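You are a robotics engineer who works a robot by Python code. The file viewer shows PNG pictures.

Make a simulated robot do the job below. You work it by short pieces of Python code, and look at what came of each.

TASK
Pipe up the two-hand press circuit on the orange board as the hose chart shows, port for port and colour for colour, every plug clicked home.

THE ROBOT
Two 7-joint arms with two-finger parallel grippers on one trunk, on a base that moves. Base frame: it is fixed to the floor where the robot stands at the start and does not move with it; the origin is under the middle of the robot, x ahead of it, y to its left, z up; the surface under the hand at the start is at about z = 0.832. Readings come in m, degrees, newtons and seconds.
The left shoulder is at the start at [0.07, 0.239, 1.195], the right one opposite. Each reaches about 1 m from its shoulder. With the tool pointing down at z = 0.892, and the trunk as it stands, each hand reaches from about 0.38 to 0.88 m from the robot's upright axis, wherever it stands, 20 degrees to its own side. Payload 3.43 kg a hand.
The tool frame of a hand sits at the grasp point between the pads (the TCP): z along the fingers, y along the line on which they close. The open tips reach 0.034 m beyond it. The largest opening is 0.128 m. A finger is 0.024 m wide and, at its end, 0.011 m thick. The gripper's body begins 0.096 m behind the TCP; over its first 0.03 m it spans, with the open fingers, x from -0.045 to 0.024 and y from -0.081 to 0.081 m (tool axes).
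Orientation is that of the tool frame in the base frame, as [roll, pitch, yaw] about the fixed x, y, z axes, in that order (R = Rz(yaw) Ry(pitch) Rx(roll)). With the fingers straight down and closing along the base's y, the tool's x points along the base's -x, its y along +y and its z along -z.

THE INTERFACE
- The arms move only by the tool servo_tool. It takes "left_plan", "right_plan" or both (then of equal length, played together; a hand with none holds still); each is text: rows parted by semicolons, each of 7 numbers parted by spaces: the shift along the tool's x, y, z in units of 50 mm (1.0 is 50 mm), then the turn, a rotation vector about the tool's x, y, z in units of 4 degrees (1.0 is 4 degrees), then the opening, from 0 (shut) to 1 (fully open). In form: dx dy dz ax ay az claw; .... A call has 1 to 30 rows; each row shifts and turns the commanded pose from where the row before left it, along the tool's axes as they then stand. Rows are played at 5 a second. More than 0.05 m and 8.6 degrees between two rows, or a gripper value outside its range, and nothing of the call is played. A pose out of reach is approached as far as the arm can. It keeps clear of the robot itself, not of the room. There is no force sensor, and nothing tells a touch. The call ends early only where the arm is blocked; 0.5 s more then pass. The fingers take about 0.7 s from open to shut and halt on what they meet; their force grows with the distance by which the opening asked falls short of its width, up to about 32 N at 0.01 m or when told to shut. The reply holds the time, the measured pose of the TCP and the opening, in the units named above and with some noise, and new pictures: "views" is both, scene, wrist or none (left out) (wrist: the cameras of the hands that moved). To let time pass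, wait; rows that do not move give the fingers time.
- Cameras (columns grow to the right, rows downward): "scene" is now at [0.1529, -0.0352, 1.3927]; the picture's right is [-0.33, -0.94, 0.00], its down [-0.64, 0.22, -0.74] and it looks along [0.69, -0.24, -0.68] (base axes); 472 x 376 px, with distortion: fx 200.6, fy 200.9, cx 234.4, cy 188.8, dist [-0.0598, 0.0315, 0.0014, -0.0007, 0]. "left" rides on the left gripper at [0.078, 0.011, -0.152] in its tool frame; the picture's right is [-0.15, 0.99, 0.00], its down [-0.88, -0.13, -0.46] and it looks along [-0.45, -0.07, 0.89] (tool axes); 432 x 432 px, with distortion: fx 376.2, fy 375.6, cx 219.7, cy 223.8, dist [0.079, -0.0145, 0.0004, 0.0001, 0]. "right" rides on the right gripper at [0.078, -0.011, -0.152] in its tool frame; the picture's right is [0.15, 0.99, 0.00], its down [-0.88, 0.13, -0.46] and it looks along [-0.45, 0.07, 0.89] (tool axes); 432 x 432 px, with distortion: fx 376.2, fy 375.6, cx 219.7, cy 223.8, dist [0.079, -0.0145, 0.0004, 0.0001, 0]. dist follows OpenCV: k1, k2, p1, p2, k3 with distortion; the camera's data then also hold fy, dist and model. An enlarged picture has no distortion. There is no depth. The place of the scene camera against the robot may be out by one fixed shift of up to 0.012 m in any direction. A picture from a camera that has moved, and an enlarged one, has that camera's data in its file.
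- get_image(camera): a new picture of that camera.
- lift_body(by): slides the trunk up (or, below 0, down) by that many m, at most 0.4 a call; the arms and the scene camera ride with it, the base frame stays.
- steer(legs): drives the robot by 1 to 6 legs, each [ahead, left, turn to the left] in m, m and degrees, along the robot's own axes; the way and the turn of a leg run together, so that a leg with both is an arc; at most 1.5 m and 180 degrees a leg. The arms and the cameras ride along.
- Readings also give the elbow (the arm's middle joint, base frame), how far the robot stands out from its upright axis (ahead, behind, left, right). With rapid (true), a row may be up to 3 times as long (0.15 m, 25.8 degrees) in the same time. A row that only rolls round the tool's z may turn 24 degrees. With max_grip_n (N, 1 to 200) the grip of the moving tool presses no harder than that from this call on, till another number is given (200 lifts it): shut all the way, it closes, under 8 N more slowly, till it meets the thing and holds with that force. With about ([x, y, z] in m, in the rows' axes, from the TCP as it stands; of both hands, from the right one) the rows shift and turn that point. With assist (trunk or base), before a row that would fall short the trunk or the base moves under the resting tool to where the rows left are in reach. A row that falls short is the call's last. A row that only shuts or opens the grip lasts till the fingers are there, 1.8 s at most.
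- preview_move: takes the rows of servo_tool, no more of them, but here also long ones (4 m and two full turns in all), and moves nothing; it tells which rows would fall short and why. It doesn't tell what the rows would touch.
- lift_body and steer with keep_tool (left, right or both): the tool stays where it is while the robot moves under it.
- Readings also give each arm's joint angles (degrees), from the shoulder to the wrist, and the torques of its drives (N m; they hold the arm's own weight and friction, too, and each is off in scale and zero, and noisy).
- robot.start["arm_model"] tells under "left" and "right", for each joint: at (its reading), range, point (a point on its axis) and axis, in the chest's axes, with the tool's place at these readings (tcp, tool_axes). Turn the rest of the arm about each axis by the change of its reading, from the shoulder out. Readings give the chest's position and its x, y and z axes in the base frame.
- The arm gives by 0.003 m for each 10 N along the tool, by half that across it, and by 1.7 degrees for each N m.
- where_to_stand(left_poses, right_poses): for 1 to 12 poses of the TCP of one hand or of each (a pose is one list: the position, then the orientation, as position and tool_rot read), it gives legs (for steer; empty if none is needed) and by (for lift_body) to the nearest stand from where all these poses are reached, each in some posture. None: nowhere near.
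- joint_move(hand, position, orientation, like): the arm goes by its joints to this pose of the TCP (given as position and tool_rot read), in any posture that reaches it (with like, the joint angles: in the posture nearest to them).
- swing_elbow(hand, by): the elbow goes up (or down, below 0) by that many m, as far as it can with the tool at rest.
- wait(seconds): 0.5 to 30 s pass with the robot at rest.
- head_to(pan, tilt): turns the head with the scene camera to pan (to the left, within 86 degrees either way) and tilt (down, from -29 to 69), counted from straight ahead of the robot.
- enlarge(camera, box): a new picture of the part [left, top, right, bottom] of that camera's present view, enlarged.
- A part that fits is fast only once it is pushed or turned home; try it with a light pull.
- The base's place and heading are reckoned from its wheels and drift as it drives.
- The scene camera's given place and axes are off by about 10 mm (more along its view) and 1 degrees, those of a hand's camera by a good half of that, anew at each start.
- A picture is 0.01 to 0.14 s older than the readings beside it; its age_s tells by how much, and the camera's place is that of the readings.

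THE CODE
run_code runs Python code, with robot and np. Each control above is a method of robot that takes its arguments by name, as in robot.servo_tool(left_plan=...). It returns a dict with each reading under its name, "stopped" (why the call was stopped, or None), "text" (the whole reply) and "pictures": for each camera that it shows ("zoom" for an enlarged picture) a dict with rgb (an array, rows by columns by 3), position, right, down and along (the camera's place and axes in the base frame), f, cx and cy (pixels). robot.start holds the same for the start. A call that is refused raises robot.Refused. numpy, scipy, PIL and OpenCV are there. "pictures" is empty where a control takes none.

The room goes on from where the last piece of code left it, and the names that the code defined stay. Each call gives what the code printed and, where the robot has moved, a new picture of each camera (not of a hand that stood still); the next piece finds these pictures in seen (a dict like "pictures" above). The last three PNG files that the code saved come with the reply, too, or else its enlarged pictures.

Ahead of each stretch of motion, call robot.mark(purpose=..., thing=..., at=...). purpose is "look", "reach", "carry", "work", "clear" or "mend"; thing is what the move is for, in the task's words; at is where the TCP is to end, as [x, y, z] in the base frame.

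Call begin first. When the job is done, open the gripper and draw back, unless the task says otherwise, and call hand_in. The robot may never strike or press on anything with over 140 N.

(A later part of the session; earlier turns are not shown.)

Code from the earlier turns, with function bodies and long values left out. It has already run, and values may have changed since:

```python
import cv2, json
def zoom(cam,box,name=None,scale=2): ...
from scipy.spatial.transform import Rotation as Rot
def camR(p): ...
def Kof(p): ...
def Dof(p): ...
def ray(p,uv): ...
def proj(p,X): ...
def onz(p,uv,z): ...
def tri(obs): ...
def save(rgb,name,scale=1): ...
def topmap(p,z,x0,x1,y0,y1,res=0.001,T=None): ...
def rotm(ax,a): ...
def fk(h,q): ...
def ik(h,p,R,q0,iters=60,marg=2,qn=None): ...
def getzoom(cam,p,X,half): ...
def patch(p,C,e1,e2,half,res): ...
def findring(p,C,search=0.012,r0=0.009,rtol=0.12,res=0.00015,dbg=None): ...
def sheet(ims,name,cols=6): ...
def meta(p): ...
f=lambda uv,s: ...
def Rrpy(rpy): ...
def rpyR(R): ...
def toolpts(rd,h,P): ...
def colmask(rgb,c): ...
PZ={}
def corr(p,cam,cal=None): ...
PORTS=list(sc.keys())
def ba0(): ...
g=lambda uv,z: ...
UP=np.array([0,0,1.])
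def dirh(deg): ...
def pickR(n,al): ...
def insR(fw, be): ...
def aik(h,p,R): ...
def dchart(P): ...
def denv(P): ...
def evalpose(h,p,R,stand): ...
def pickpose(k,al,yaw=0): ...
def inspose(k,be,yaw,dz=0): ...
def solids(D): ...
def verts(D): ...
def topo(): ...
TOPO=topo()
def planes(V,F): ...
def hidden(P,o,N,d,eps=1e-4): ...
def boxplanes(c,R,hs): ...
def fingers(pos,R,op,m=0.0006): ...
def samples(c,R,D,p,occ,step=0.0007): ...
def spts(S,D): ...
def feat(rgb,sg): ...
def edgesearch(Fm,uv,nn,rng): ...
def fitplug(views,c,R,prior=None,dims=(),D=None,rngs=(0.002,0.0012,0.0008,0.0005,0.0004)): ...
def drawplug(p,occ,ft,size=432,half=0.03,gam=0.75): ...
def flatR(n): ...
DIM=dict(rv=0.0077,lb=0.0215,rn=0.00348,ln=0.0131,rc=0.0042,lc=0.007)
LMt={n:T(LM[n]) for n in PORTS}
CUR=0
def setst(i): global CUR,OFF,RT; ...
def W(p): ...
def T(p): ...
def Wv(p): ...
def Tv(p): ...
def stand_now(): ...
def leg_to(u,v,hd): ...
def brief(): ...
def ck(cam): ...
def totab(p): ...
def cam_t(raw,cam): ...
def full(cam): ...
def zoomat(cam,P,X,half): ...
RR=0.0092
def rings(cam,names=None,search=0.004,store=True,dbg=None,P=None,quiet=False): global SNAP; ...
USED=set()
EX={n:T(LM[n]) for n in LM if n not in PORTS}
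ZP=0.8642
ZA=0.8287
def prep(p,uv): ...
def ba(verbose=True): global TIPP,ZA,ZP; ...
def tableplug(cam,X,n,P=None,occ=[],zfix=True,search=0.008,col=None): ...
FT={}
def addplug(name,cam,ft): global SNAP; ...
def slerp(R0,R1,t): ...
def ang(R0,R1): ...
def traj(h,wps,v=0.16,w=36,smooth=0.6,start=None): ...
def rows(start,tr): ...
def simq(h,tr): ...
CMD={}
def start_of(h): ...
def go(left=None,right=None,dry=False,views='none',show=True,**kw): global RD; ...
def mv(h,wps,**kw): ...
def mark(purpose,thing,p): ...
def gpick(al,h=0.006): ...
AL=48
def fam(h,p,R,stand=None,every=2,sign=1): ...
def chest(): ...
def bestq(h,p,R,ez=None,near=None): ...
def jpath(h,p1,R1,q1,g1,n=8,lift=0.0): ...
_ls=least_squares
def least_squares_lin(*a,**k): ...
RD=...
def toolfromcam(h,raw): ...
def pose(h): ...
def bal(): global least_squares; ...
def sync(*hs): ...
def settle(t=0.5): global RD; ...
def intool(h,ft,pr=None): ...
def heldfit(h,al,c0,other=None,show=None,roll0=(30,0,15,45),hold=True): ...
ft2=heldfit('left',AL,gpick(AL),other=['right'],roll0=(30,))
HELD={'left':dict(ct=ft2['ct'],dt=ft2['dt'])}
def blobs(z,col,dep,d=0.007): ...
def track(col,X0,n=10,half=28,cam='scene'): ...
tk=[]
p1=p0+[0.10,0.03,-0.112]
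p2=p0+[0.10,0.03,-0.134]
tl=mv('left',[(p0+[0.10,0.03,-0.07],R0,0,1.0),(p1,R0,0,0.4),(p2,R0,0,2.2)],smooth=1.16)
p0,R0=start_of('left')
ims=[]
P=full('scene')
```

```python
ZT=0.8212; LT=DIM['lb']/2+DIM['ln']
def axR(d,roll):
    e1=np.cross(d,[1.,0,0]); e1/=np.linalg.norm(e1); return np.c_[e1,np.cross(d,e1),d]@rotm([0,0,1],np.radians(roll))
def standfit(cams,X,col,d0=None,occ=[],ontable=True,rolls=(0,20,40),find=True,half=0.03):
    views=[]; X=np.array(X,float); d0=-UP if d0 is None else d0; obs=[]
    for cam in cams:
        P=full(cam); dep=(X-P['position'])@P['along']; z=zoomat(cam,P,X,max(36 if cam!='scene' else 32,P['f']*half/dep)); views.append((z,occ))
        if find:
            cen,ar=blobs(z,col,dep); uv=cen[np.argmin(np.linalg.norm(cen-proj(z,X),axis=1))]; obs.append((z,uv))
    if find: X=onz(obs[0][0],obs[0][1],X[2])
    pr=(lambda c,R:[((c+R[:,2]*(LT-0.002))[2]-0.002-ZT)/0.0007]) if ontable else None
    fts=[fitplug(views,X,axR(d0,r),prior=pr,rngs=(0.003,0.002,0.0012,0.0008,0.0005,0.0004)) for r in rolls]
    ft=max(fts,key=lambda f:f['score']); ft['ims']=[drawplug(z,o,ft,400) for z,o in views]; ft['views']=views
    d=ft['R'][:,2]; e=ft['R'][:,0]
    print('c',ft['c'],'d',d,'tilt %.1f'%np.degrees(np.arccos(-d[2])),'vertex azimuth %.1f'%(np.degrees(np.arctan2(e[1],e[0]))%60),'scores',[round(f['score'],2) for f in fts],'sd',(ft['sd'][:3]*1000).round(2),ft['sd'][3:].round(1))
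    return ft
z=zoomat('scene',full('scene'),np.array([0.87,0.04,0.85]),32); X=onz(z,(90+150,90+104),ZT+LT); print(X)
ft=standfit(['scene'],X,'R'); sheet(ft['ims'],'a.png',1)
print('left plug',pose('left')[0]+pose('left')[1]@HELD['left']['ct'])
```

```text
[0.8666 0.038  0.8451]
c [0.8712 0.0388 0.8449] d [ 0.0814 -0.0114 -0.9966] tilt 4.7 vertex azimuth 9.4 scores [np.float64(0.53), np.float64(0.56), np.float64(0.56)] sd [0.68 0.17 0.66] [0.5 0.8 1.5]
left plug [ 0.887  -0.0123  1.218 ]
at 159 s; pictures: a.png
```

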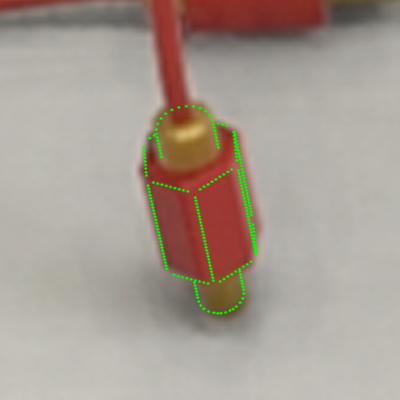

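```python
GAIR=np.array([-0.003,0,0.0305])
def graspR(d,fw,al):
    a=np.radians(al); f_=fw-(fw@d)*d; f_/=np.linalg.norm(f_); z=np.sin(a)*d+np.cos(a)*f_; x=-np.cos(a)*d+np.sin(a)*f_; return np.c_[x,np.cross(z,x),z]
Rg=graspR(ft['R'][:,2],dirh(12),AL); pg=ft['c']-Rg@GAIR; sync('right')
ph=pg-Rg[:,2]*0.035
tr_=mv('right',[(ph-Rg[:,2]*0.04,Rg,0.3),(ph,Rg,0.3,0.4)])
go(right=tr_,dry=True)
mark('reach','red hose, second plug',pg)
go(right=tr_); settle()
p,R=pose('right'); occ=fingers(p,R,RD['right_opening'])
ft=standfit(['right'],ft['c'],'R',d0=ft['R'][:,2],occ=occ,find=False); print(intool('right',ft,(p,R))[2]); FS=ft
dbg=[];a=rings('right',dbg=dbg)
sheet(ft['ims'],'a.png',1)
```

```text
sim right ok True clear 0.123 end q [64, -11, -88, 69, -158, 65, 66] elbow [ 0.5  -0.3   1.08]
  preview 14 rows: every row is in reach
  right at [0.8279 0.0303 0.8942] err mm [ 1.4 -0.4  2. ] deg [0.33 0.04 0.06] op 0.0388 q [67, -10, -91, 72, -156, 66, 69] elb [ 0.52 -0.31  1.1 ]
c [0.8697 0.04   0.8458] d [ 0.0482 -0.0116 -0.9988] tilt 2.8 vertex azimuth 56.9 scores [np.float64(0.41), np.float64(0.41), np.float64(0.4)] sd [0.24 0.03 0.55] [0.2 0.2 0.5]
c [-5.4 -1.9 64.2] alpha 46.1 side -0.1 roll 14.7 score 0.41
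right {}
at 163 s; pictures: scene, right, a.png
```

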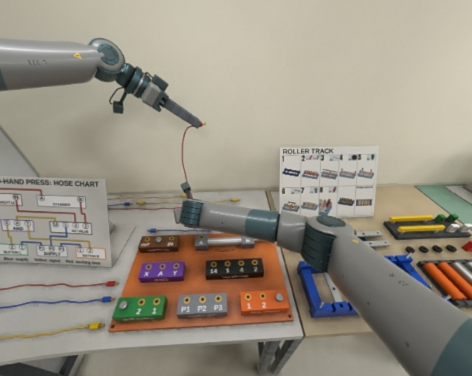

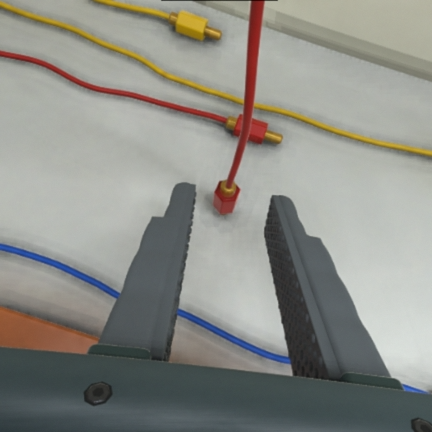

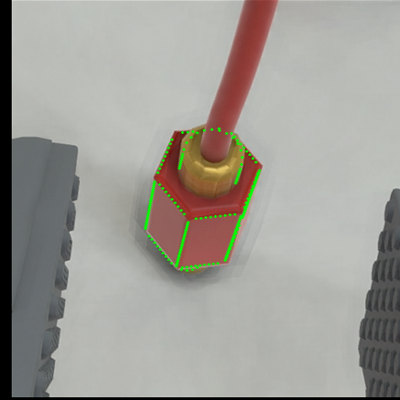

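```python
z=FS['views'][0][0]
prn=lambda c,R:[((c+R[:,2]*(LT-0.002))[2]-0.002-ZT)/0.0001]
D0=dict(DIM,rv=0.008,lb=0.022,lc=0.008,rc=0.0045)
f1=fitplug(FS['views'],FS['c'],FS['R'],prior=prn,dims=['rv','rc','lc'],D=D0,rngs=(0.0008,0.0005,0.0004,0.0003)); print(f1['c'],f1['R'][:,2],f1['D'],f1['score'])
f2=fitplug(ft2['views'],ft2['c'],ft2['R'],dims=['rv','rc','lc','lb','ln','rn'],D=D0,rngs=(0.0008,0.0005,0.0004,0.0003)); print(intool('left',f2,ft2['pr'])[2],f2['D'])
sheet([drawplug(z,FS['views'][0][1],f1,640,half=0.014),drawplug(*ft2['views'][0],f2,640,half=0.014)],'a.png',2)
```

```text
[0.8701 0.0399 0.845 ] [ 0.0554 -0.0156 -0.9983] {'rv': np.float64(0.007809420729755817), 'lb': 0.022, 'rn': 0.00348, 'ln': 0.0131, 'rc': np.float64(0.004589408244592948), 'lc': np.float64(0.007850522858397128)} 0.44096628594312154
c [ 2.  -0.2 38.2] alpha 45.8 side 0.4 roll 29.0 score 0.67 {'rv': np.float64(0.00816879446478956), 'lb': np.float64(0.018209355428110162), 'rn': np.float64(0.003541259121278715), 'ln': np.float64(0.012932221107601177), 'rc': np.float64(0.0046581227370837445), 'lc': np.float64(0.007911998310307264)}
at 163 s; pictures: a.png
```

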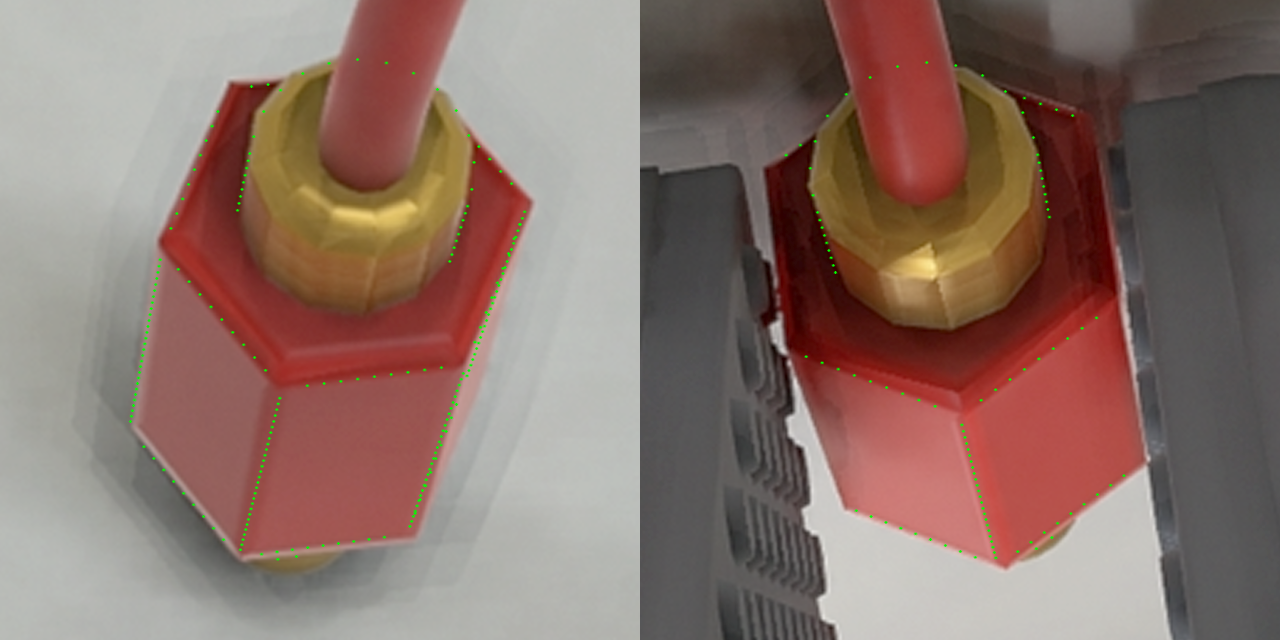

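```python
def feat2(rgb):
    f=cv2.GaussianBlur(rgb.astype(np.float32),(0,0),0.8); l=np.log(f+14); m=l.mean(2,keepdims=True); c=l-m; n=np.linalg.norm(c,axis=2,keepdims=True)+1e-6
    c=c/n*0.4*np.tanh(n/0.4); return cv2.GaussianBlur(np.dstack([c*1.6,m*0.2]),(0,0),0.9)
def fitplug(views,c,R,prior=None,dims=(),D=None,rngs=(0.002,0.0012,0.0008,0.0005,0.0004)):
    D=dict(D or DIM); c=np.array(c,float)
    for p,_ in views:
        if 'F' not in p: p['F']=(feat(p['rgb'],1.2),feat2(p['rgb']))
    for rg in rngs:
        data=[]
        for p,occ in views:
            ppm=p['f']/((c-p['position'])@p['along'])
            S=samples(c,R,D,p,occ); P,Tg=spts(S,D); uv=proj(p,P@R.T+c); t=proj(p,(P+Tg*0.01)@R.T+c)-uv; ln=np.linalg.norm(t,axis=1); t/=ln[:,None]+1e-12; nn=np.c_[-t[:,1],t[:,0]]
            fs=np.clip(ln/(np.linalg.norm(Tg,axis=1)*0.01*ppm),0.15,1); sil=S[:,4]>0
            o1,g1=edgesearch(p['F'][0],uv,nn,max(2.5,rg*ppm)); o2,g2=edgesearch(p['F'][1],uv,nn,max(2.5,rg*ppm)); off=np.where(sil,o2,o1); g=np.where(sil,g2,g1)
            H,Wd=p['rgb'].shape[:2]; w=np.clip(g/0.07,0,1)*np.where(sil,1,0.35)*fs*((uv>2)&(uv<[Wd-3,H-3])).all(1)
            data.append((p,S,uv+nn*off[:,None],nn,w,np.where(sil,max(0.5,ppm*rg/4),max(0.7,ppm*max(rg/4,0.0003))),fs))
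        def un(x):
            Dn=dict(D); Dn.update({k:D[k]+x[6+i] for i,k in enumerate(dims)}); return c+x[:3],Rot.from_rotvec(x[3:6]*100).as_matrix()@R,Dn
        def res(x):
            c2,R2,Dn=un(x); r=[]
            for p,S,tg,nn,w,sg,fs in data:
                e=((proj(p,spts(S,Dn)[0]@R2.T+c2)-tg)*nn).sum(1)/sg; r.append(0.6*np.sqrt(w)*e/np.sqrt(1+e*e/2.5))
            if prior: r.append(np.array(prior(c2,R2),float))
            r.append(x/0.003); return np.concatenate(r)
        s=_ls(res,np.zeros(6+len(dims)),x_scale=1e-4,max_nfev=15); c,R,D=un(s.x)
    cov=np.linalg.inv(s.jac.T@s.jac); sc_=0
    for p,S,tg,nn,w,sg,fs in data:
        e=((proj(p,spts(S,D)[0]@R.T+c)-tg)*nn).sum(1)/sg; sc_+=(w*np.exp(-e*e/2)).sum()/(fs*np.where(S[:,4]>0,1,0.35)).sum()/len(data)
    return dict(c=c,R=R,D=D,score=sc_,sd=np.sqrt(np.diag(cov))[:6]*np.r_[1,1,1,5730,5730,5730])
D0=dict(rv=0.0081,lb=0.022,rn=0.0035,ln=0.013,rc=0.0045,lc=0.008)
fD=lambda D:[float(round(b*1000,2)) for b in D.values()]
for k,cam in (('Y3r','left'),('B3r','left'),('B1l','right'),('R1l','right'),('R3r','right')):
    raw=PZ[k,cam]; sv=CUR; setst(0); p=cam_t(raw,cam); setst(sv)
    ft=fitplug([(p,[])],EX[k],flatR(dirh(-90 if k[-1]=='r' else 90))@rotm([0,0,1],np.radians(30)),prior=lambda c,R:[(c[2]-ZA)/1e-4,R[2,2]/0.01],dims=list(DIM),D=D0); print(k,fD(ft['D']),round(ft['score'],2))
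for k in ('R1r','B1r','R2r'):
    f_=FT[k,'left']; z_=cam_t(dict(f_['z']['raw'],rgb=f_['z']['rgb']),'left'); ft=fitplug([(z_,[])],f_['c'],f_['R'],prior=lambda c,R:[(c[2]-ZA)/1e-4,R[2,2]/0.01],dims=list(DIM),D=D0); print(k,fD(ft['D']),round(ft['score'],2))
f1=fitplug(FS['views'],FS['c'],FS['R'],prior=prn,dims=['rv','rc','lc'],D=D0); print(f1['c'],f1['R'][:,2],fD(f1['D']),f1['score'])
f2=fitplug(ft2['views'],ft2['c'],ft2['R'],dims=['rv','rc','lc','ln','rn'],D=D0); print(intool('left',f2,ft2['pr'])[2],fD(f2['D']))
sheet([drawplug(z,FS['views'][0][1],f1,480,half=0.014),drawplug(*ft2['views'][0],f2,480,half=0.014)],'a.png',2)
```

```text
Y3r [8.13, 21.86, 3.67, 13.19, 4.31, 7.23] 0.83
B3r [7.91, 21.74, 3.63, 13.1, 4.4, 6.63] 0.84
B1l [7.95, 21.52, 3.62, 13.1, 4.58, 7.27] 0.78
R1l [8.13, 21.25, 3.62, 13.28, 4.58, 7.47] 0.82
R3r [8.02, 26.03, 3.66, 13.38, 3.33, 3.46] 0.7
R1r [8.11, 21.65, 3.68, 13.22, 4.41, 7.15] 0.82
B1r [7.94, 21.91, 3.66, 13.12, 4.38, 7.02] 0.84
R2r [8.05, 21.69, 3.7, 13.09, 4.54, 7.21] 0.85
[0.8702 0.0397 0.845 ] [ 0.0509 -0.0352 -0.9981] [7.99, 22.0, 3.5, 13.0, 4.59, 7.74] 0.8015677684255682
c [ 2.7 -0.1 36. ] alpha 49.2 side 0.1 roll 30.1 score 0.72 [7.86, 22.0, 3.65, 13.29, 4.52, 8.45]
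at 163 s; pictures: a.png
```

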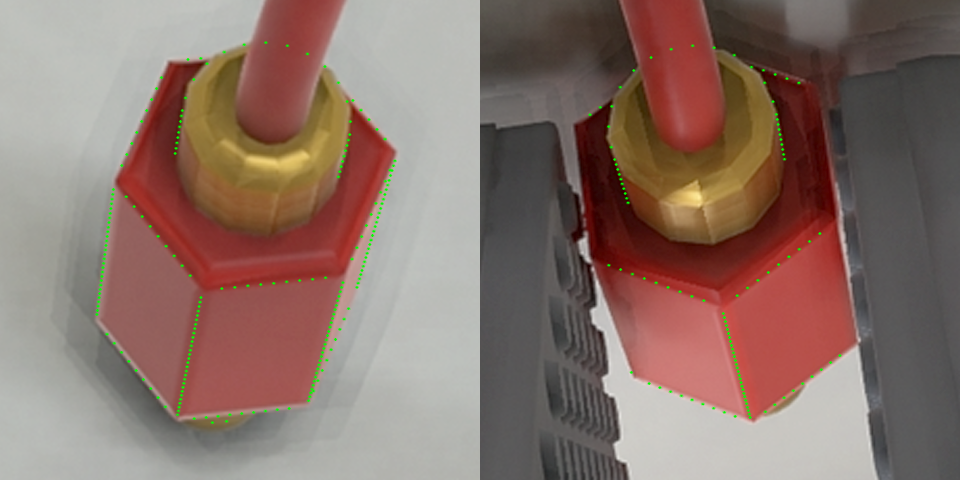

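```python
DIM=dict(rv=0.008,lb=0.0217,rn=0.0036,ln=0.0131,rc=0.0045,lc=0.0074); LT=DIM['lb']/2+DIM['ln']
def solids(D):
    h=D['lb']/2
    return [(6,[(-h,D['rv']),(h,D['rv'])]),
            (24,[(h,D['rn']),(h+D['ln']-0.0012,D['rn']),(h+D['ln']-0.0003,D['rn']-0.0006),(h+D['ln'],D['rn']-0.0014)]),
            (24,[(-h-D['lc'],D['rc']-0.0008),(-h-D['lc']+0.0008,D['rc']),(-h,D['rc'])])]
p,R=pose('right'); occ=fingers(p,R,RD['right_opening'])
ft=standfit(['right'],f1['c'],'R',d0=f1['R'][:,2],occ=occ,find=False); FS=ft
Rg=graspR(ft['R'][:,2],dirh(0),AL); pg=ft['c']-Rg@GAIR; sync('right')
tr_=mv('right',[(pg-Rg[:,2]*0.008,Rg,0.22),(pg,Rg,0.2,0.4)],v=0.06,w=20)
go(right=tr_,dry=True)
go(right=tr_); settle()
p,R=pose('right'); occ=fingers(p,R,RD['right_opening'])
ft=standfit(['right'],ft['c'],'R',d0=ft['R'][:,2],occ=occ,find=False); print(intool('right',ft,(p,R))[2])
sheet(FS['ims']+ft['ims'],'a.png',2)
```

```text
c [0.8703 0.0397 0.8449] d [ 0.0391 -0.0364 -0.9986] tilt 3.1 vertex azimuth 55.6 scores [np.float64(0.45), np.float64(0.77), np.float64(0.77)] sd [0.26 0.03 0.55] [0.2 0.3 0.7]
  sim right ok True clear 0.106 end q [65, -21, -90, 51, -157, 66, 72] elbow [ 0.5  -0.23  1.1 ]
  preview 9 rows: every row is in reach
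  right at [0.8519 0.0392 0.868 ] err mm [ 0.8 -1.4 -0.9] deg [-0.1  -0.08 -0.01] op 0.0266 q [69, -20, -97, 54, -152, 65, 78] elb [ 0.51 -0.24  1.12]
c [0.8681 0.0413 0.8448] d [ 0.1173 -0.1262 -0.985 ] tilt 9.9 vertex azimuth 55.6 scores [np.float64(0.78), np.float64(0.79), np.float64(0.78)] sd [0.19 0.07 0.55] [0.2 0.3 0.6]
c [-4.5 -2.6 27.7] alpha 52.4 side 5.1 roll 25.9 score 0.79
at 166 s; pictures: scene, right, a.png
```

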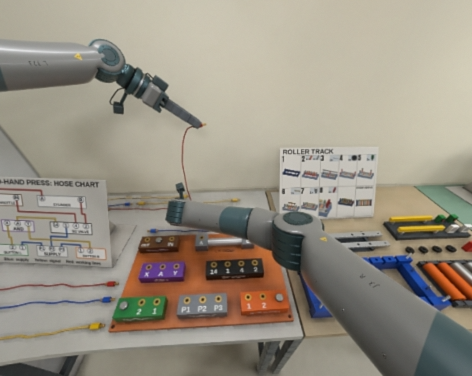

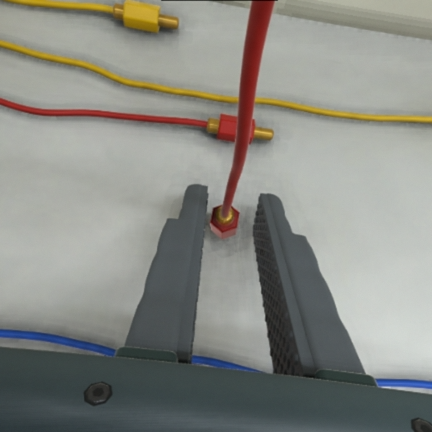

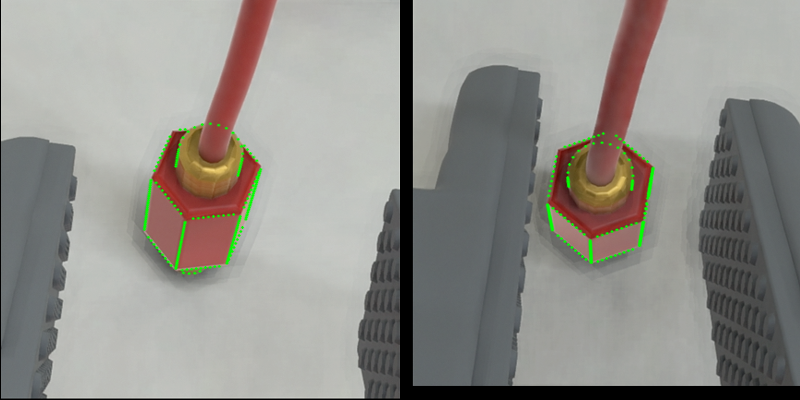

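```python
sync('right'); p0,R0=start_of('right'); p1=p0+R0@[-0.001,-0.0005,-0.0025]
go(right=mv('right',[(p1,R0,0.2,0.2)],smooth=0.2)+[(p1,R0,0.0)]*4); settle()
def heldfit(h,al,c0,other=None,roll0=(30,15,45,0),depth=None,hold=True,sd_depth=0.0007):
    p,R=pose(h); occ=fingers(p,R,max(RD[h+'_opening'],0.0125)+0.0012,m=0.0002); X=p+R@c0; views=[]
    for cam in [h]+(other or []):
        P=full(cam); dep=(X-P['position'])@P['along']; views.append((zoomat(cam,P,X,max(36 if cam!='scene' else 32,P['f']*0.028/dep)),occ))
    a=np.radians(al); d=R@[-np.cos(a),0,np.sin(a)]; y=R[:,1]; R0=np.c_[y,np.cross(d,y),d]; o=views[0][0]['position']; r0=np.linalg.norm(X-o)
    def pr(c,Rq):
        r=[((c-p)@y)/0.0004,(Rq[:,2]@y)/0.02] if hold else []
        if depth=='table': r.append(((c+Rq[:,2]*(LT-0.002))[2]-0.002-ZT)/sd_depth)
        elif depth=='keep': r.append((np.linalg.norm(c-o)-r0)/sd_depth)
        return r
    fts=[fitplug(views,X,R0@rotm([0,0,1],np.radians(r)),prior=pr) for r in roll0]
    ft=max(fts,key=lambda f:f['score']); ft['ims']=[drawplug(z,o_,ft,400,half=0.022) for z,o_ in views]; ft['views']=views; ft['ct'],ft['dt'],s=intool(h,ft,(p,R)); ft['pr']=(p,R); ft['al']=np.degrees(np.arctan2(ft['dt'][2],-ft['dt'][0]))
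    ft['roll']=(np.degrees(np.arctan2(-y@ft['R'][:,1],y@ft['R'][:,0])))%60
    print(h,s,'nose',((ft['ct']+ft['dt']*LT)*1000).round(1),'op',RD[h+'_opening']); return ft
fa=heldfit('right',52,np.array([-0.0035,0,0.0302]),depth='table'); fb=heldfit('right',52,np.array([-0.0035,0,0.0302]))
fl=heldfit('left',49,HELD['left']['ct'],other=['scene'],roll0=(30,)); fl1=heldfit('left',49,HELD['left']['ct'],roll0=(30,))
sheet(fa['ims']+fl['ims'],'a.png',3)
```

```text
right at [0.8476 0.04   0.8703] err mm [-1.9 -0.1  1.3] deg [0.07 0.08 0.12] op 0.0145 q [69, -19, -97, 56, -152, 66, 78] elb [ 0.51 -0.24  1.11]
right c [-3.7  0.1 31.9] alpha 52.0 side 0.9 roll 25.0 score 0.74 nose [-18.5   0.5  50.7] op 0.0145
right c [-3.6  0.1 31.7] alpha 52.0 side 1.0 roll 25.0 score 0.75 nose [-18.3   0.5  50.6] op 0.0145
left c [ 1.9  0.  36.7] alpha 45.1 side 0.5 roll 29.7 score 0.55 nose [-15.    0.2  53.6] op 0.0141
left c [ 1.5 -0.2 38.9] alpha 47.0 side 0.1 roll 30.2 score 0.78 nose [-14.8  -0.1  56.4] op 0.0141
at 169 s; pictures: scene, right, a.png
```

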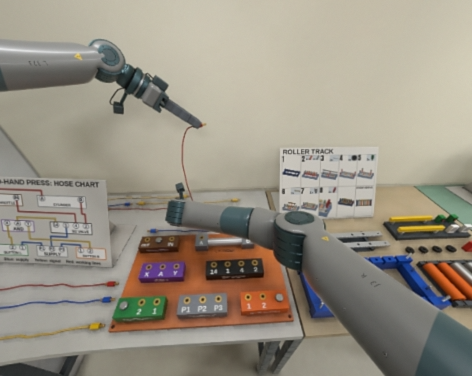

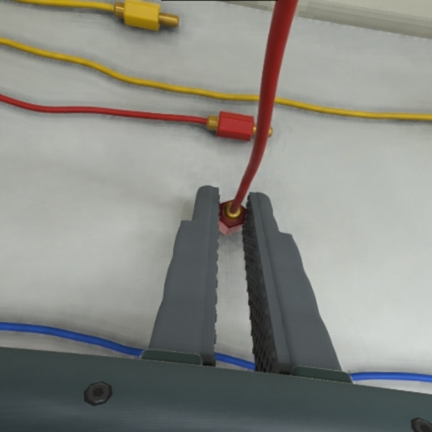

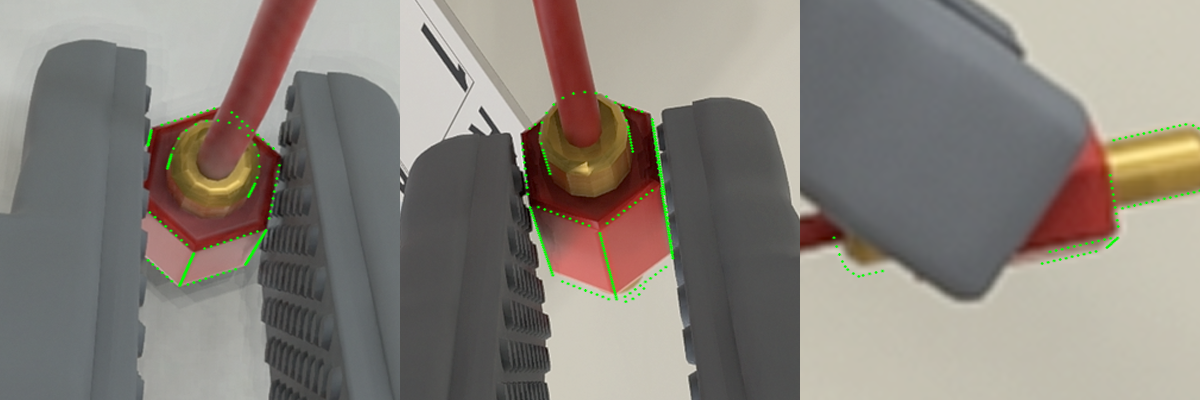

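```python
HELD['right']=dict(ct=fa['ct'],dt=fa['dt']); HELD['left']=dict(ct=np.array([0.0026,0,0.036]),dt=fl1['dt'])
def plugR(h,yaw):
    d=HELD[h]['dt']/np.linalg.norm(HELD[h]['dt']); y=np.array([0,1.,0]); y=y-(y@d)*d; y/=np.linalg.norm(y); fw=dirh(yaw)
    A=np.c_[d,y,np.cross(d,y)]; yw=np.cross(-UP,fw); B=np.c_[-UP,yw,np.cross(-UP,yw)]; return B@A.T
def nose_t(h): return HELD[h]['ct']+HELD[h]['dt']*LT
def above(h,port,yaw,dz,off=(0,0)):
    R=plugR(h,yaw); return LMt[port]+[off[0],off[1],dz]-R@nose_t(h),R
def sep(tl,tr_):
    n=max(len(tl),len(tr_)); g=lambda t,i,h:t[min(i,len(t)-1)][0]+t[min(i,len(t)-1)][1]@HELD[h]['ct']
    print('  sep',np.array([np.linalg.norm(g(tl,i,'left')-g(tr_,i,'right')) for i in range(n)]).round(2))
sync(); pr_,Rr=above('right','CA',18,0.012); pl_,Rl=above('left','OUT',-20,0.03); print(Rr,Rl)
p0,R0=start_of('right')
tr_=mv('right',[(p0+[0,0,0.07],R0,0,0.9),(pr_+[0.02,0,0.03],Rr,0,2.0),(pr_,Rr,0,0.9)])
ql=bestq('left',pl_,Rl,ez=1.22); print(ql); wl=jpath('left',pl_,Rl,ql,0,lift=0.02)
tl=mv('left',wl,w=40); sep(tl,tr_)
for w_ in wl: print(w_[0],w_[1][:,2].round(2),w_[1][:,0].round(2))
go(left=tl,right=tr_,dry=True)
```

```text
[[ 0.7522  0.309   0.582 ]
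 [ 0.2341 -0.9509  0.2023]
 [ 0.6159 -0.0159 -0.7876]] [[ 0.6866 -0.342   0.6415]
 [-0.2517 -0.9397 -0.2316]
 [ 0.6821 -0.0025 -0.7313]]
[  49.8118   83.1913  -74.7136  131.7281 -149.4063   48.1404   63.1293]
  sep [0.37 0.36 0.33 0.3  0.27 0.25 0.23 0.21 0.2  0.18 0.17 0.17 0.16 0.16 0.16 0.16 0.17 0.18 0.18 0.19 0.19 0.2 ]
[0.8554 0.0361 1.2153] [ 0.26 -0.63 -0.73] [-0.    0.76 -0.66]
[0.8336 0.0604 1.1842] [ 0.27 -0.57 -0.78] [ 0.26  0.82 -0.51]
[0.8118 0.0847 1.151 ] [ 0.3  -0.51 -0.81] [ 0.5   0.81 -0.32]
[0.79  0.109 1.115] [ 0.35 -0.45 -0.82] [ 0.69  0.72 -0.09]
[0.7681 0.1333 1.076 ] [ 0.41 -0.38 -0.83] [0.82 0.55 0.15]
[0.7463 0.1576 1.0341] [ 0.48 -0.32 -0.81] [0.86 0.33 0.38]
[0.7245 0.1818 0.9901] [ 0.56 -0.27 -0.78] [0.82 0.05 0.57]
[0.7027 0.2061 0.9449] [ 0.64 -0.23 -0.73] [ 0.69 -0.25  0.68]
  sim left ok True clear 0.158 end q [107, 80, -138, 132, -156, 44, 76] elbow [0.41 0.53 1.27]
  sim right ok True clear 0.110 end q [73, 0, -95, 98, -143, 74, 74] elbow [ 0.52 -0.38  1.14]
  preview 22 rows: every row is in reach
at 169 s; pictures: scene
```

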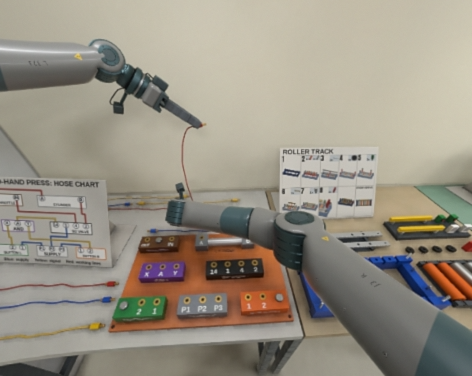

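```python
SPH=np.array([[0,0,0.022,0.02],[0,0,0,0.022],[0,0,-0.03,0.025],[0,0,-0.065,0.028],[0,0.045,-0.118,0.036],[0,-0.045,-0.118,0.036],[-0.01,0,-0.118,0.04],[0,0,-0.17,0.05],[0,0,-0.236,0.068],[0.088,0,-0.168,0.032],[0.07,0,-0.205,0.028]])
def spheres(p,R): return p+SPH[:,:3]@R.T
def hh(tl,tr_):
    tl=tl or [start_of('left')]; tr_=tr_ or [start_of('right')]; n=max(len(tl),len(tr_)); d=[];e=[]
    for i in range(n):
        A=spheres(*tl[min(i,len(tl)-1)][:2]); B=spheres(*tr_[min(i,len(tr_)-1)][:2]); d.append((np.linalg.norm(A[:,None]-B[None],axis=2)-SPH[:,3][:,None]-SPH[:,3][None]).min())
        e.append([min((dchart(X)-SPH[:,3]).min(),(1.045-X[:,0]-SPH[:,3]).min()) for X in (A,B)])
    print('  hand-hand min %.3f at %d; chart/wall'%(min(d),np.argmin(d)),np.min(e,0).round(3),np.argmin(e,0)); return min(d)
hh(tl,tr_)
wl2=[(p+np.array([0,0.05,0.012])*np.sin(np.pi*((i+1)/8)**0.7),R,g) for i,(p,R,g) in enumerate(wl)]
tl=mv('left',wl2,w=38); tr_=mv('right',[(p0+[0,0,0.06],R0,0,0.8),(pr_+[0.02,0,0.03],Rr,0,1.8),(pr_,Rr,0,1.2)]); sep(tl,tr_)
if hh(tl,tr_)>0.04:
    mark('carry','red hose to cylinder A and throttle OUT',pr_)
    go(left=tl,right=tr_); settle(1.0)
    dbg=[]; a=rings('right',dbg=dbg); b=rings('left',dbg=dbg)
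    fr=heldfit('right',52,HELD['right']['ct'],depth='keep',roll0=(25,)); fl=heldfit('left',47,HELD['left']['ct'],depth='keep',roll0=(30,))
    sheet(fr['ims']+fl['ims'],'a.png',2)
    save(robot.enlarge(camera='scene',box=[110,150,290,290])['pictures']['zoom']['rgb'],'b.png',1.5)
```

```text
hand-hand min 0.006 at 6; chart/wall [0.07  0.162] [21  0]
  sep [0.37 0.36 0.34 0.31 0.29 0.27 0.25 0.24 0.23 0.22 0.21 0.21 0.2  0.2  0.2  0.19 0.19 0.19 0.19 0.19 0.2  0.2  0.2 ]
  hand-hand min 0.048 at 5; chart/wall [0.07  0.162] [22  0]
  left at [0.7053 0.2087 0.9448] err mm [ 2.6  2.6 -0.1] deg [-0.09 -0.22 -0.11] op 0.0142 q [95, 83, -123, 133, -154, 45, 71] elb [0.39 0.53 1.25]
  right at [ 0.7135 -0.0029  0.9293] err mm [ 1.5  1.  -0.5] deg [ 0.06 -0.08 -0.03] op 0.0129 q [74, 0, -95, 99, -143, 75, 76] elb [ 0.53 -0.39  1.14]
right {'IN': ([0.2, 1.3], np.float64(9.07))}
left {'IN': ([0.4, -0.1], np.float64(9.08))}
right c [-3.8  0.  31.8] alpha 56.1 side -0.3 roll 45.0 score 0.25 nose [-17.2  -0.1  51.7] op 0.0129
left c [ 2.6 -0.2 35.9] alpha 46.1 side 0.1 roll 33.3 score 0.41 nose [-13.9  -0.1  53.2] op 0.0142
at 176 s; pictures: scene, right, left, a.png, b.png
```

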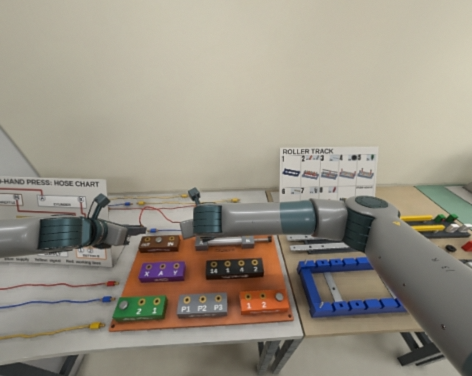

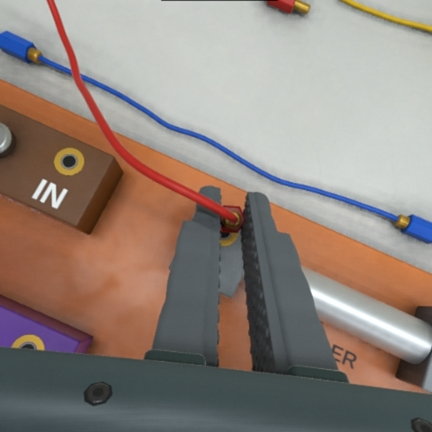

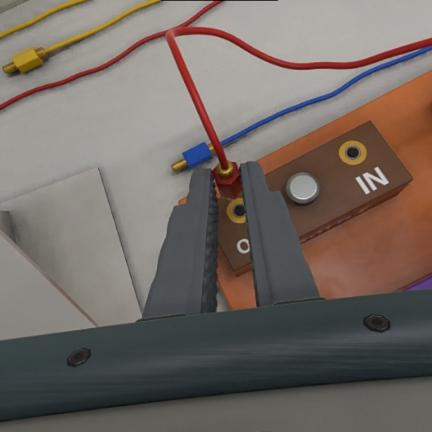

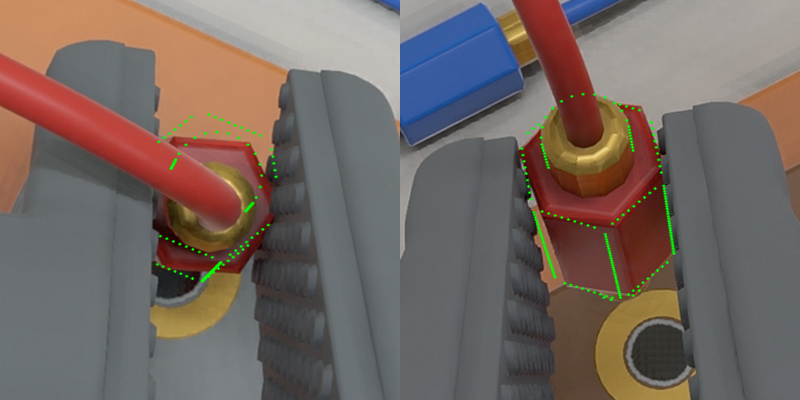

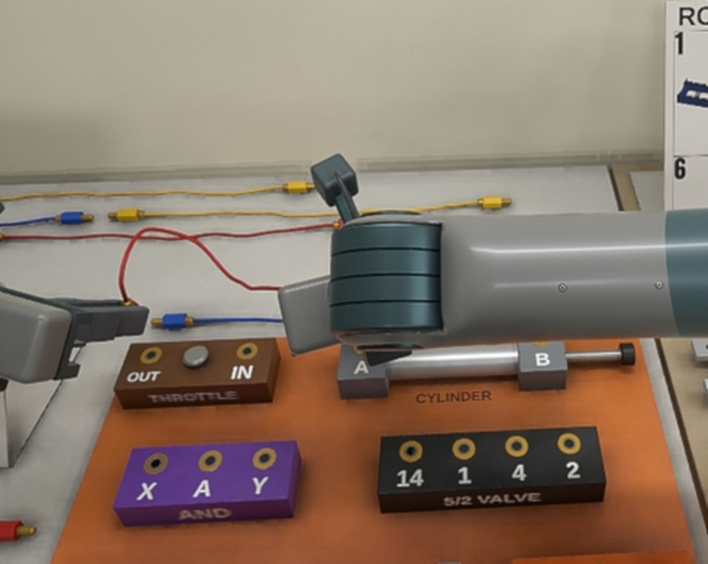

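```python
best=[]
for al in (60,68,76):
    best.append(heldfit('right',al,np.array([-0.0045,0,0.032]),depth='keep',roll0=(0,55),sd_depth=0.002))
fr=max(best,key=lambda f:f['score'])
z=fr['views'][0][0]; im0=drawplug(z,fr['views'][0][1],fr,600,half=0.018)
settle(3); print(RD['right_opening'],RD['left_opening'])
fr2=heldfit('right',fr['al'],fr['ct'],depth='keep',roll0=(fr['roll'],),sd_depth=0.002)
best=[heldfit('left',al,np.array([0.002,0,0.036]),depth='keep',roll0=(30,40),sd_depth=0.002) for al in (44,50)]; fl=max(best,key=lambda f:f['score'])
sheet([im0,drawplug(*fl['views'][0],fl,600,half=0.018)],'a.png',2)
```

```text
right c [-4.1 -0.2 31.5] alpha 65.4 side -0.3 roll 4.0 score 0.65 nose [-14.   -0.3  53.2] op 0.0129
right c [-4.   0.  31.7] alpha 65.9 side 0.5 roll 5.2 score 0.61 nose [-13.8   0.2  53.5] op 0.0129
right c [-4.9 -0.2 31.8] alpha 71.0 side 0.4 roll 2.7 score 0.39 nose [-12.7  -0.   54.4] op 0.0129
0.0129 0.0142
right c [-4.  -0.2 31.1] alpha 65.4 side -0.2 roll 3.5 score 0.64 nose [-13.9  -0.3  52.9] op 0.0129
left c [ 2.9 -0.1 35.1] alpha 46.3 side 0.4 roll 29.9 score 0.47 nose [-13.6   0.1  52.4] op 0.0142
left c [ 2.9 -0.1 35.2] alpha 46.3 side 0.4 roll 30.0 score 0.46 nose [-13.7   0.1  52.6] op 0.0142
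at 179 s; pictures: scene, a.png
```

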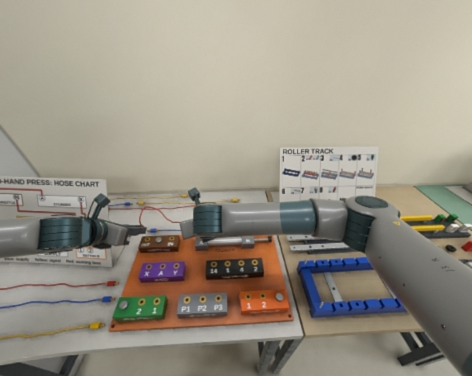

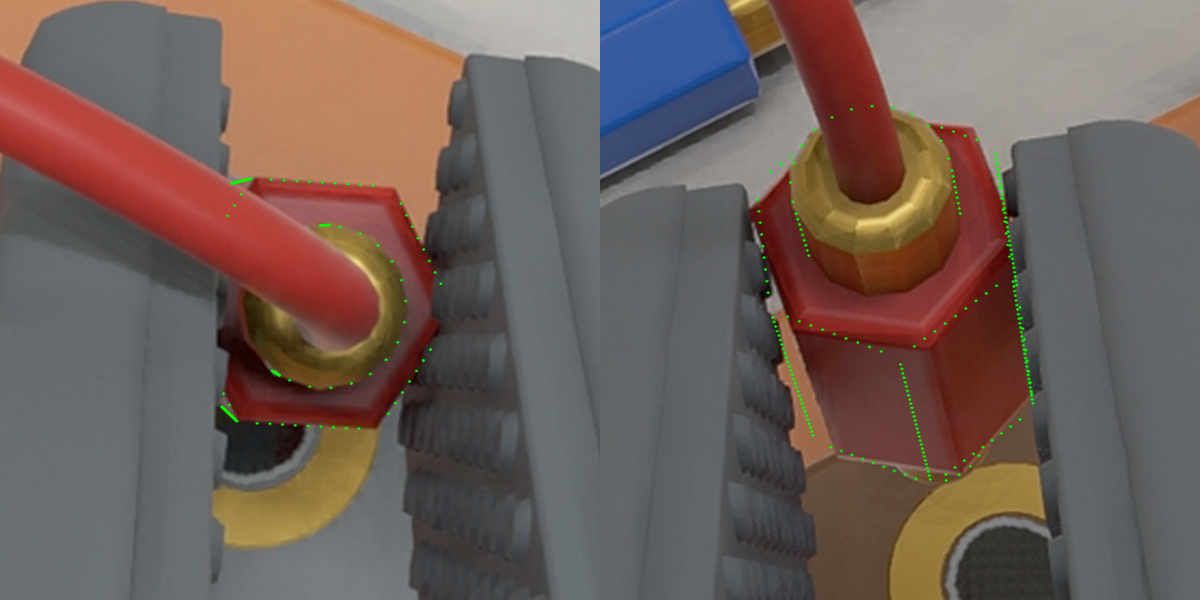

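```python
def plugocc(c,R,m=0.0004):
    out=[]
    for V,t in zip(verts(DIM),TOPO):
        N,d=planes(V,t[0]); Nw=N@R.T; out.append((Nw,d+Nw@c+m))
    return out
RIN=0.0052
def portfit(cam,port,occ,P=None,X0=None,rngs=(0.002,0.001,0.0006,0.0004),radii=(0.0091,),dbg=None):
    P=P or full(cam); X=np.array(LMt[port] if X0 is None else X0,float); dep=(X-P['position'])@P['along']
    z=zoomat(cam,P,X,max(36 if cam!='scene' else 32,P['f']*0.016/dep)); Fm=feat(z['rgb'],1.2); ppm=z['f']/dep
    th=np.arange(180)*2*np.pi/180; E=np.c_[np.cos(th),np.sin(th),0*th]; Q=np.vstack([E*r for r in radii]); Nq=np.vstack([E for r in radii])
    for rg in rngs:
        vis=np.ones(len(Q),bool)
        for N,d in occ:
            for s in (-1,0,1): vis&=~hidden(X+Q+s*Nq*rg*0.7,z['position'],N,d,0)
        if vis.sum()<12: return None
        q=Q[vis]; uv=proj(z,X+q); t=proj(z,X+q+np.cross(UP,Nq[vis])*1e-4)-uv; t/=np.linalg.norm(t,axis=1)[:,None]; nn=np.c_[-t[:,1],t[:,0]]
        off,g=edgesearch(Fm,uv,nn,max(2.5,rg*ppm)); tg=uv+nn*off[:,None]; w=np.sqrt(np.clip(g/0.05,0,1)); sg=max(0.5,ppm*rg/4)
        def res(x):
            e=((proj(z,X+np.r_[x,0]+q)-tg)*nn).sum(1)/sg; return np.r_[0.5*w*e/np.sqrt(1+e*e/2.5),x/0.003]
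        s=_ls(res,np.zeros(2),x_scale=1e-4); X=X+np.r_[s.x,0]
    e=((proj(z,X+q)-tg)*nn).sum(1)/sg; sd=np.sqrt(np.diag(np.linalg.inv(s.jac.T@s.jac)))
    if dbg is not None:
        u=proj(z,X); k=150/(ppm*0.016); M=np.array([[k,0,150-u[0]*k],[0,k,150-u[1]*k]]); im=cv2.warpAffine(z['rgb'],M,(300,300),flags=cv2.INTER_CUBIC)
        for a in proj(z,X+q[::2])*k+M[:,2]: cv2.circle(im,(int(a[0]*16),int(a[1]*16)),12,(0,255,255),-1,cv2.LINE_AA,4)
        dbg.append(im)
    return dict(X=X,off=(X-LMt[port])[:2],vis=vis.mean(),inl=float((w*w*np.exp(-e*e/2)).mean()),sd=sd)
def handocc(h,ft=None):
    p,R=ft['pr'] if ft else pose(h); occ=fingers(p,R,RD[h+'_opening']+0.001,m=0.0008)+[boxplanes(p+R@[0,0,-0.126],R,np.array([0.026,0.085,0.032]))]
    occ+=[boxplanes(p+R@[0,s*(RD[h+'_opening']/2+0.011),-0.045],R,np.array([0.0128,0.0105,0.051])) for s in (-1,1)]
    return occ+(plugocc(ft['c'],ft['R']) if ft else [])
def ports_seen(h,ft=None,names=None,dbg=None,off0=(0,0)):
    P=full(h); occ=handocc(h,ft); out={}; H,Wd=P['rgb'].shape[:2]
    for k in names or PORTS:
        if k in USED: continue
        X=LMt[k]+np.r_[off0,0]; dep=(X-P['position'])@P['along']
        if dep<0.05 or dep/np.linalg.norm(X-P['position'])<0.6: continue
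        uv=proj(P,X); m=P['f']*0.009/dep
        if not (m<uv[0]<Wd-m and m<uv[1]<H-m): continue
        if hidden(X[None],P['position'],*occ[2],0)[0]: continue
        o=portfit(h,k,occ,P=P,X0=X,dbg=dbg)
        if o: out[k]=o; print('  ',h,k,'off mm',(o['off']*1000).round(2),'vis %.2f inl %.2f'%(o['vis'],o['inl']),'sd',(o['sd']*1000).round(2))
    return out
dbg=[]; a=ports_seen('right',fr2,dbg=dbg); b=ports_seen('left',fl,dbg=dbg); sheet(dbg,'a.png',4)
```

```text
right IN off mm [0.07 1.39] vis 1.00 inl 0.52 sd [0.03 0.03]
   right CA off mm [0.1  1.23] vis 0.24 inl 0.98 sd [0.07 0.05]
   left OUT off mm [0.46 0.28] vis 0.53 inl 0.74 sd [0.04 0.03]
   left IN off mm [ 0.37 -0.14] vis 1.00 inl 0.65 sd [0.03 0.03]
at 179 s; pictures: a.png
```

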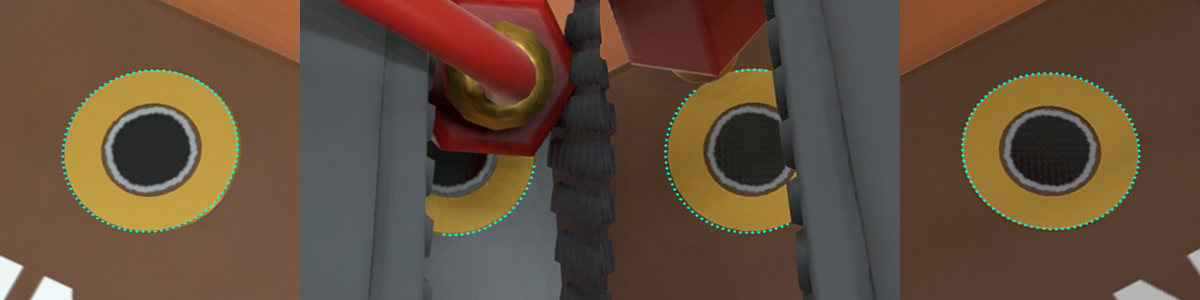

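```python
NOM=dict(OUT=(217,214),IN=(217,126),CA=(217,18),CB=(217,-148),X=(107,179),A=(107,135),Y=(107,91),V14=(107,-29),V1=(107,-73),V4=(107,-117),V2=(107,-161),L2=(0,170),L1=(0,128),P1=(0,44),P2=(0,0),P3=(0,-44),R1=(0,-128),R2=(0,-170))
Pn=np.array([NOM[k] for k in PORTS])/1000; Pm=np.array([LMt[k][:2] for k in PORTS])
s=_ls(lambda x:(x[3]*Pn@rotm([0,0,1],x[2])[:2,:2].T+x[:2]-Pm).ravel(),[0.5,0,0,1]); print(s.x,abs(s.fun).max())
caX=a['CA']['X'].copy(); inX=a['IN']['X'].copy(); outX=b['OUT']['X'].copy()
Pf=(Pn-Pn.mean(0))@rotm([0,0,1],s.x[2])[:2,:2].T+Pm.mean(0)
for k,q in zip(PORTS,Pf): LMt[k]=np.r_[q,ZP]
print(caX-LMt['CA'],inX-LMt['IN'],outX-LMt['OUT'],b['IN']['X']-LMt['IN'])
HELD['right']=dict(ct=fr2['ct']*[1,0,1],dt=fr2['dt'])
off=(caX-LMt['CA'])[:2]; sync('right'); pr_,Rr=above('right','CA',18,0.004,off)
mark('carry','red plug to cylinder A',pr_)
go(right=mv('right',[(pr_+[0,0,0.006],Rr,0),(pr_,Rr,0,0.4)],v=0.04,w=15)); settle()
fr=heldfit('right',fr2['al'],fr2['ct'],depth='keep',roll0=(fr2['roll'],),sd_depth=0.001)
dbg=[]; a=ports_seen('right',fr,dbg=dbg,off0=off)
nose=fr['c']+fr['R'][:,2]*LT; print('nose-port',(nose-LMt['CA'])*1000,'axis',fr['R'][:,2])
sheet(fr['ims']+[cv2.resize(d,(400,400)) for d in dbg],'a.png',3)
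```

```text
[ 0.5113 -0.0166  0.0012  0.9979] 0.0001105300351873506
[-0.0002  0.0012  0.    ] [-0.0002  0.0011  0.    ] [ 0.0002 -0.0002  0.    ] [ 0.0001 -0.0004  0.    ]
  right at [ 0.719  -0.0009  0.9251] err mm [ 0.1 -0.9  0.7] deg [-0.24 -0.13 -0.02] op 0.0128 q [76, -4, -92, 89, -126, 78, 66] elb [ 0.54 -0.36  1.16]
right c [-4.1 -0.  31.7] alpha 65.7 side 0.3 roll 2.9 score 0.67 nose [-14.    0.1  53.5] op 0.0128
   right IN off mm [1.24 0.56] vis 1.00 inl 0.61 sd [0.03 0.03]
nose-port [0.0539 0.1616 4.0014] axis [ 0.0098 -0.0093 -0.9999]
at 182 s; pictures: scene, right, a.png
```

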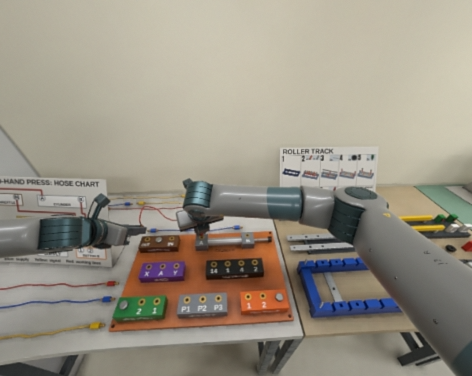

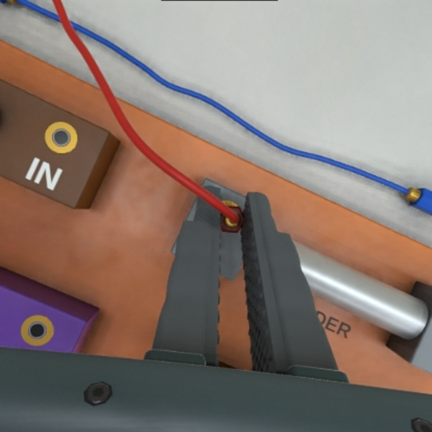

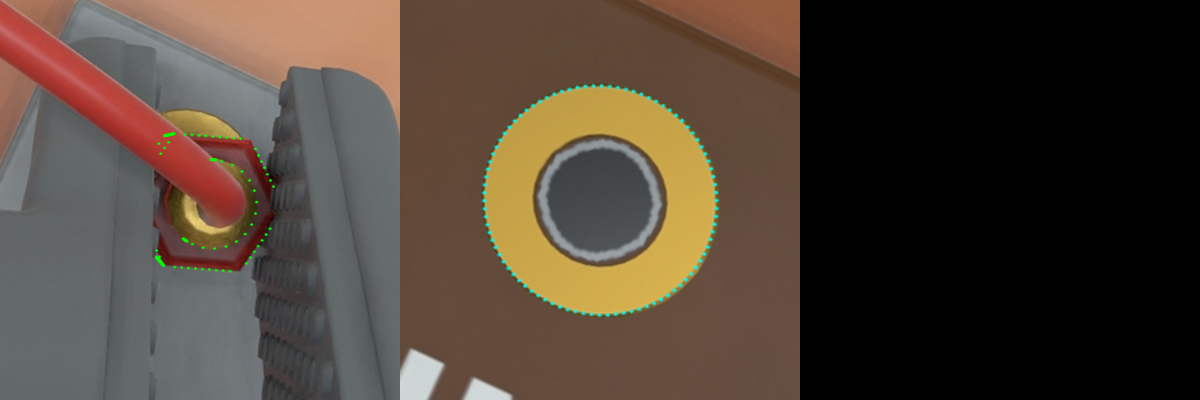

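```python
dbg=[]; occ=handocc('right',fr)
o=portfit('right','CA',fingers(*fr['pr'],0.0145,m=0)+plugocc(fr['c'],fr['R'],0.0002),X0=LMt['CA']+[0.0012,0.0006,0],rngs=(0.001,0.0006,0.0004),dbg=dbg); print(o)
for k in ('Y','IN'):
    o=portfit('right',k,[],X0=LMt[k]+[0.0012,0.0006,0],dbg=dbg); print(k,o)
    P=full('right'); z=zoomat('right',P,LMt[k],36); o=findring(z,LMt[k],search=0.004,r0=RR,rtol=0.05); print(o['X']-LMt[k],o['r'])
print(full('right')['position'],pose('right')[0],T(RD['right_position']))
sheet(dbg,'a.png',3)
```

```text
{'X': array([0.7297, 0.0025, 0.8664]), 'off': array([0.0016, 0.0009]), 'vis': np.float64(0.20555555555555555), 'inl': 0.9642187796564927, 'sd': array([0.    , 0.0001])}
Y {'X': array([0.6197, 0.075 , 0.8664]), 'off': array([0.0017, 0.0005]), 'vis': np.float64(1.0), 'inl': 0.5899736013265077, 'sd': array([0., 0.])}
[0.0017 0.0004 0.    ] 0.009190923314899612
IN {'X': array([0.7293, 0.11  , 0.8664]), 'off': array([0.0013, 0.0004]), 'vis': np.float64(1.0), 'inl': 0.5738844594857235, 'sd': array([0., 0.])}
[0.0012 0.0006 0.    ] 0.00907208643087041
[0.7242 0.0185 1.0979] [ 0.7188 -0.0007  0.9248] [ 0.7173 -0.0004  0.9232]
at 182 s; pictures: a.png
```

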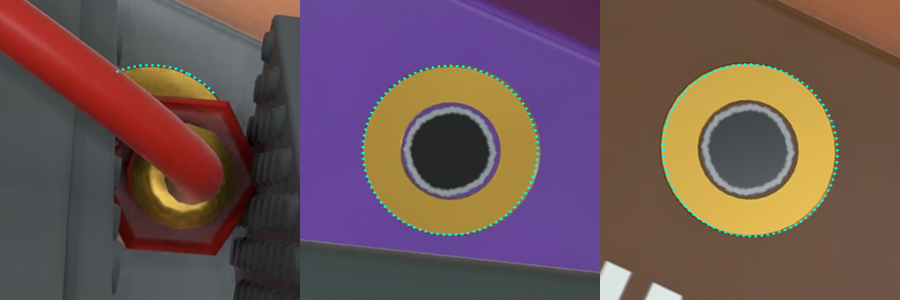

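```python
def pnp(h,names,off0,occ=[]):
    """board offset (du,dv,dz) in this arm's frame from visible rings"""
    P=full(h); obs=[]
    for k in names:
        z=zoomat(h,P,LMt[k]+off0,max(36,P['f']*0.017/((LMt[k]-P['position'])@P['along']))); o=findring(z,LMt[k]+off0,search=0.003,r0=RR,rtol=0.05)
        if o['score']>3: obs.append((k,z,o['uv']))
    if not obs: return None
    s=_ls(lambda x:np.r_[np.concatenate([(proj(z,LMt[k]+x)-uv)/1.5 for k,z,uv in obs]),(x[2]-off0[2])/0.002],off0,x_scale=1e-3); return s.x
def status(h,port,names,off0,tag=''):
    p,R=pose(h); nose=p+R@nose_t(h); o=pnp(h,names,off0); cn=CMD[h][0]+CMD[h][1]@nose_t(h)
    print(tag,'cmd',((cn-LMt[port])*1000).round(1),'pose',((nose-LMt[port])*1000).round(1),'board',None if o is None else (o*1000).round(1),'rel',None if o is None else ((nose-LMt[port]-o)*1000).round(1),'read-pose',((T(RD[h+'_position'])-p)*1000).round(1),'op',RD[h+'_opening'])
    return o
HELD['right']=dict(ct=fr['ct']*[1,0,1],dt=fr['dt']); sync('right')
o=status('right','CA',['IN','Y'],np.array([0.0015,0.0007,0]),'hover')
off=np.array([0.0015,0.0007])
mark('work','red plug into cylinder A',above('right','CA',18,-0.013,off)[0])
p1,R1=above('right','CA',18,0.002,off); p2,_=above('right','CA',18,-0.004,off)
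go(right=mv('right',[(p1,R1,0,0.4),(p2,R1,0,0.6)],smooth=0.2),show=False); settle()
o=status('right','CA',['IN','Y'],o,'-4')
fr3=heldfit('right',fr['al'],fr['ct'],depth='keep',roll0=(fr['roll'],),sd_depth=0.001); sheet(fr3['ims'],'a.png',1)
```

```text
hover cmd [0.1 0.1 4. ] pose [0.1 0.1 4. ] board [ 1.3  0.7 -0.7] rel [-1.3 -0.6  4.8] read-pose [-1.5  0.4 -1.6] op 0.0128
-4 cmd [ 1.5  0.7 -4. ] pose [ 0.1  1.2 -5.1] board [-0.1  1.3 -1.5] rel [ 0.2 -0.1 -3.6] read-pose [ 3.  -1.8  0.8] op 0.0128
right c [-4.2  0.  31.9] alpha 65.6 side 0.1 roll 2.0 score 0.62 nose [-14.1   0.1  53.8] op 0.0128
at 184 s; pictures: scene, right, a.png
```

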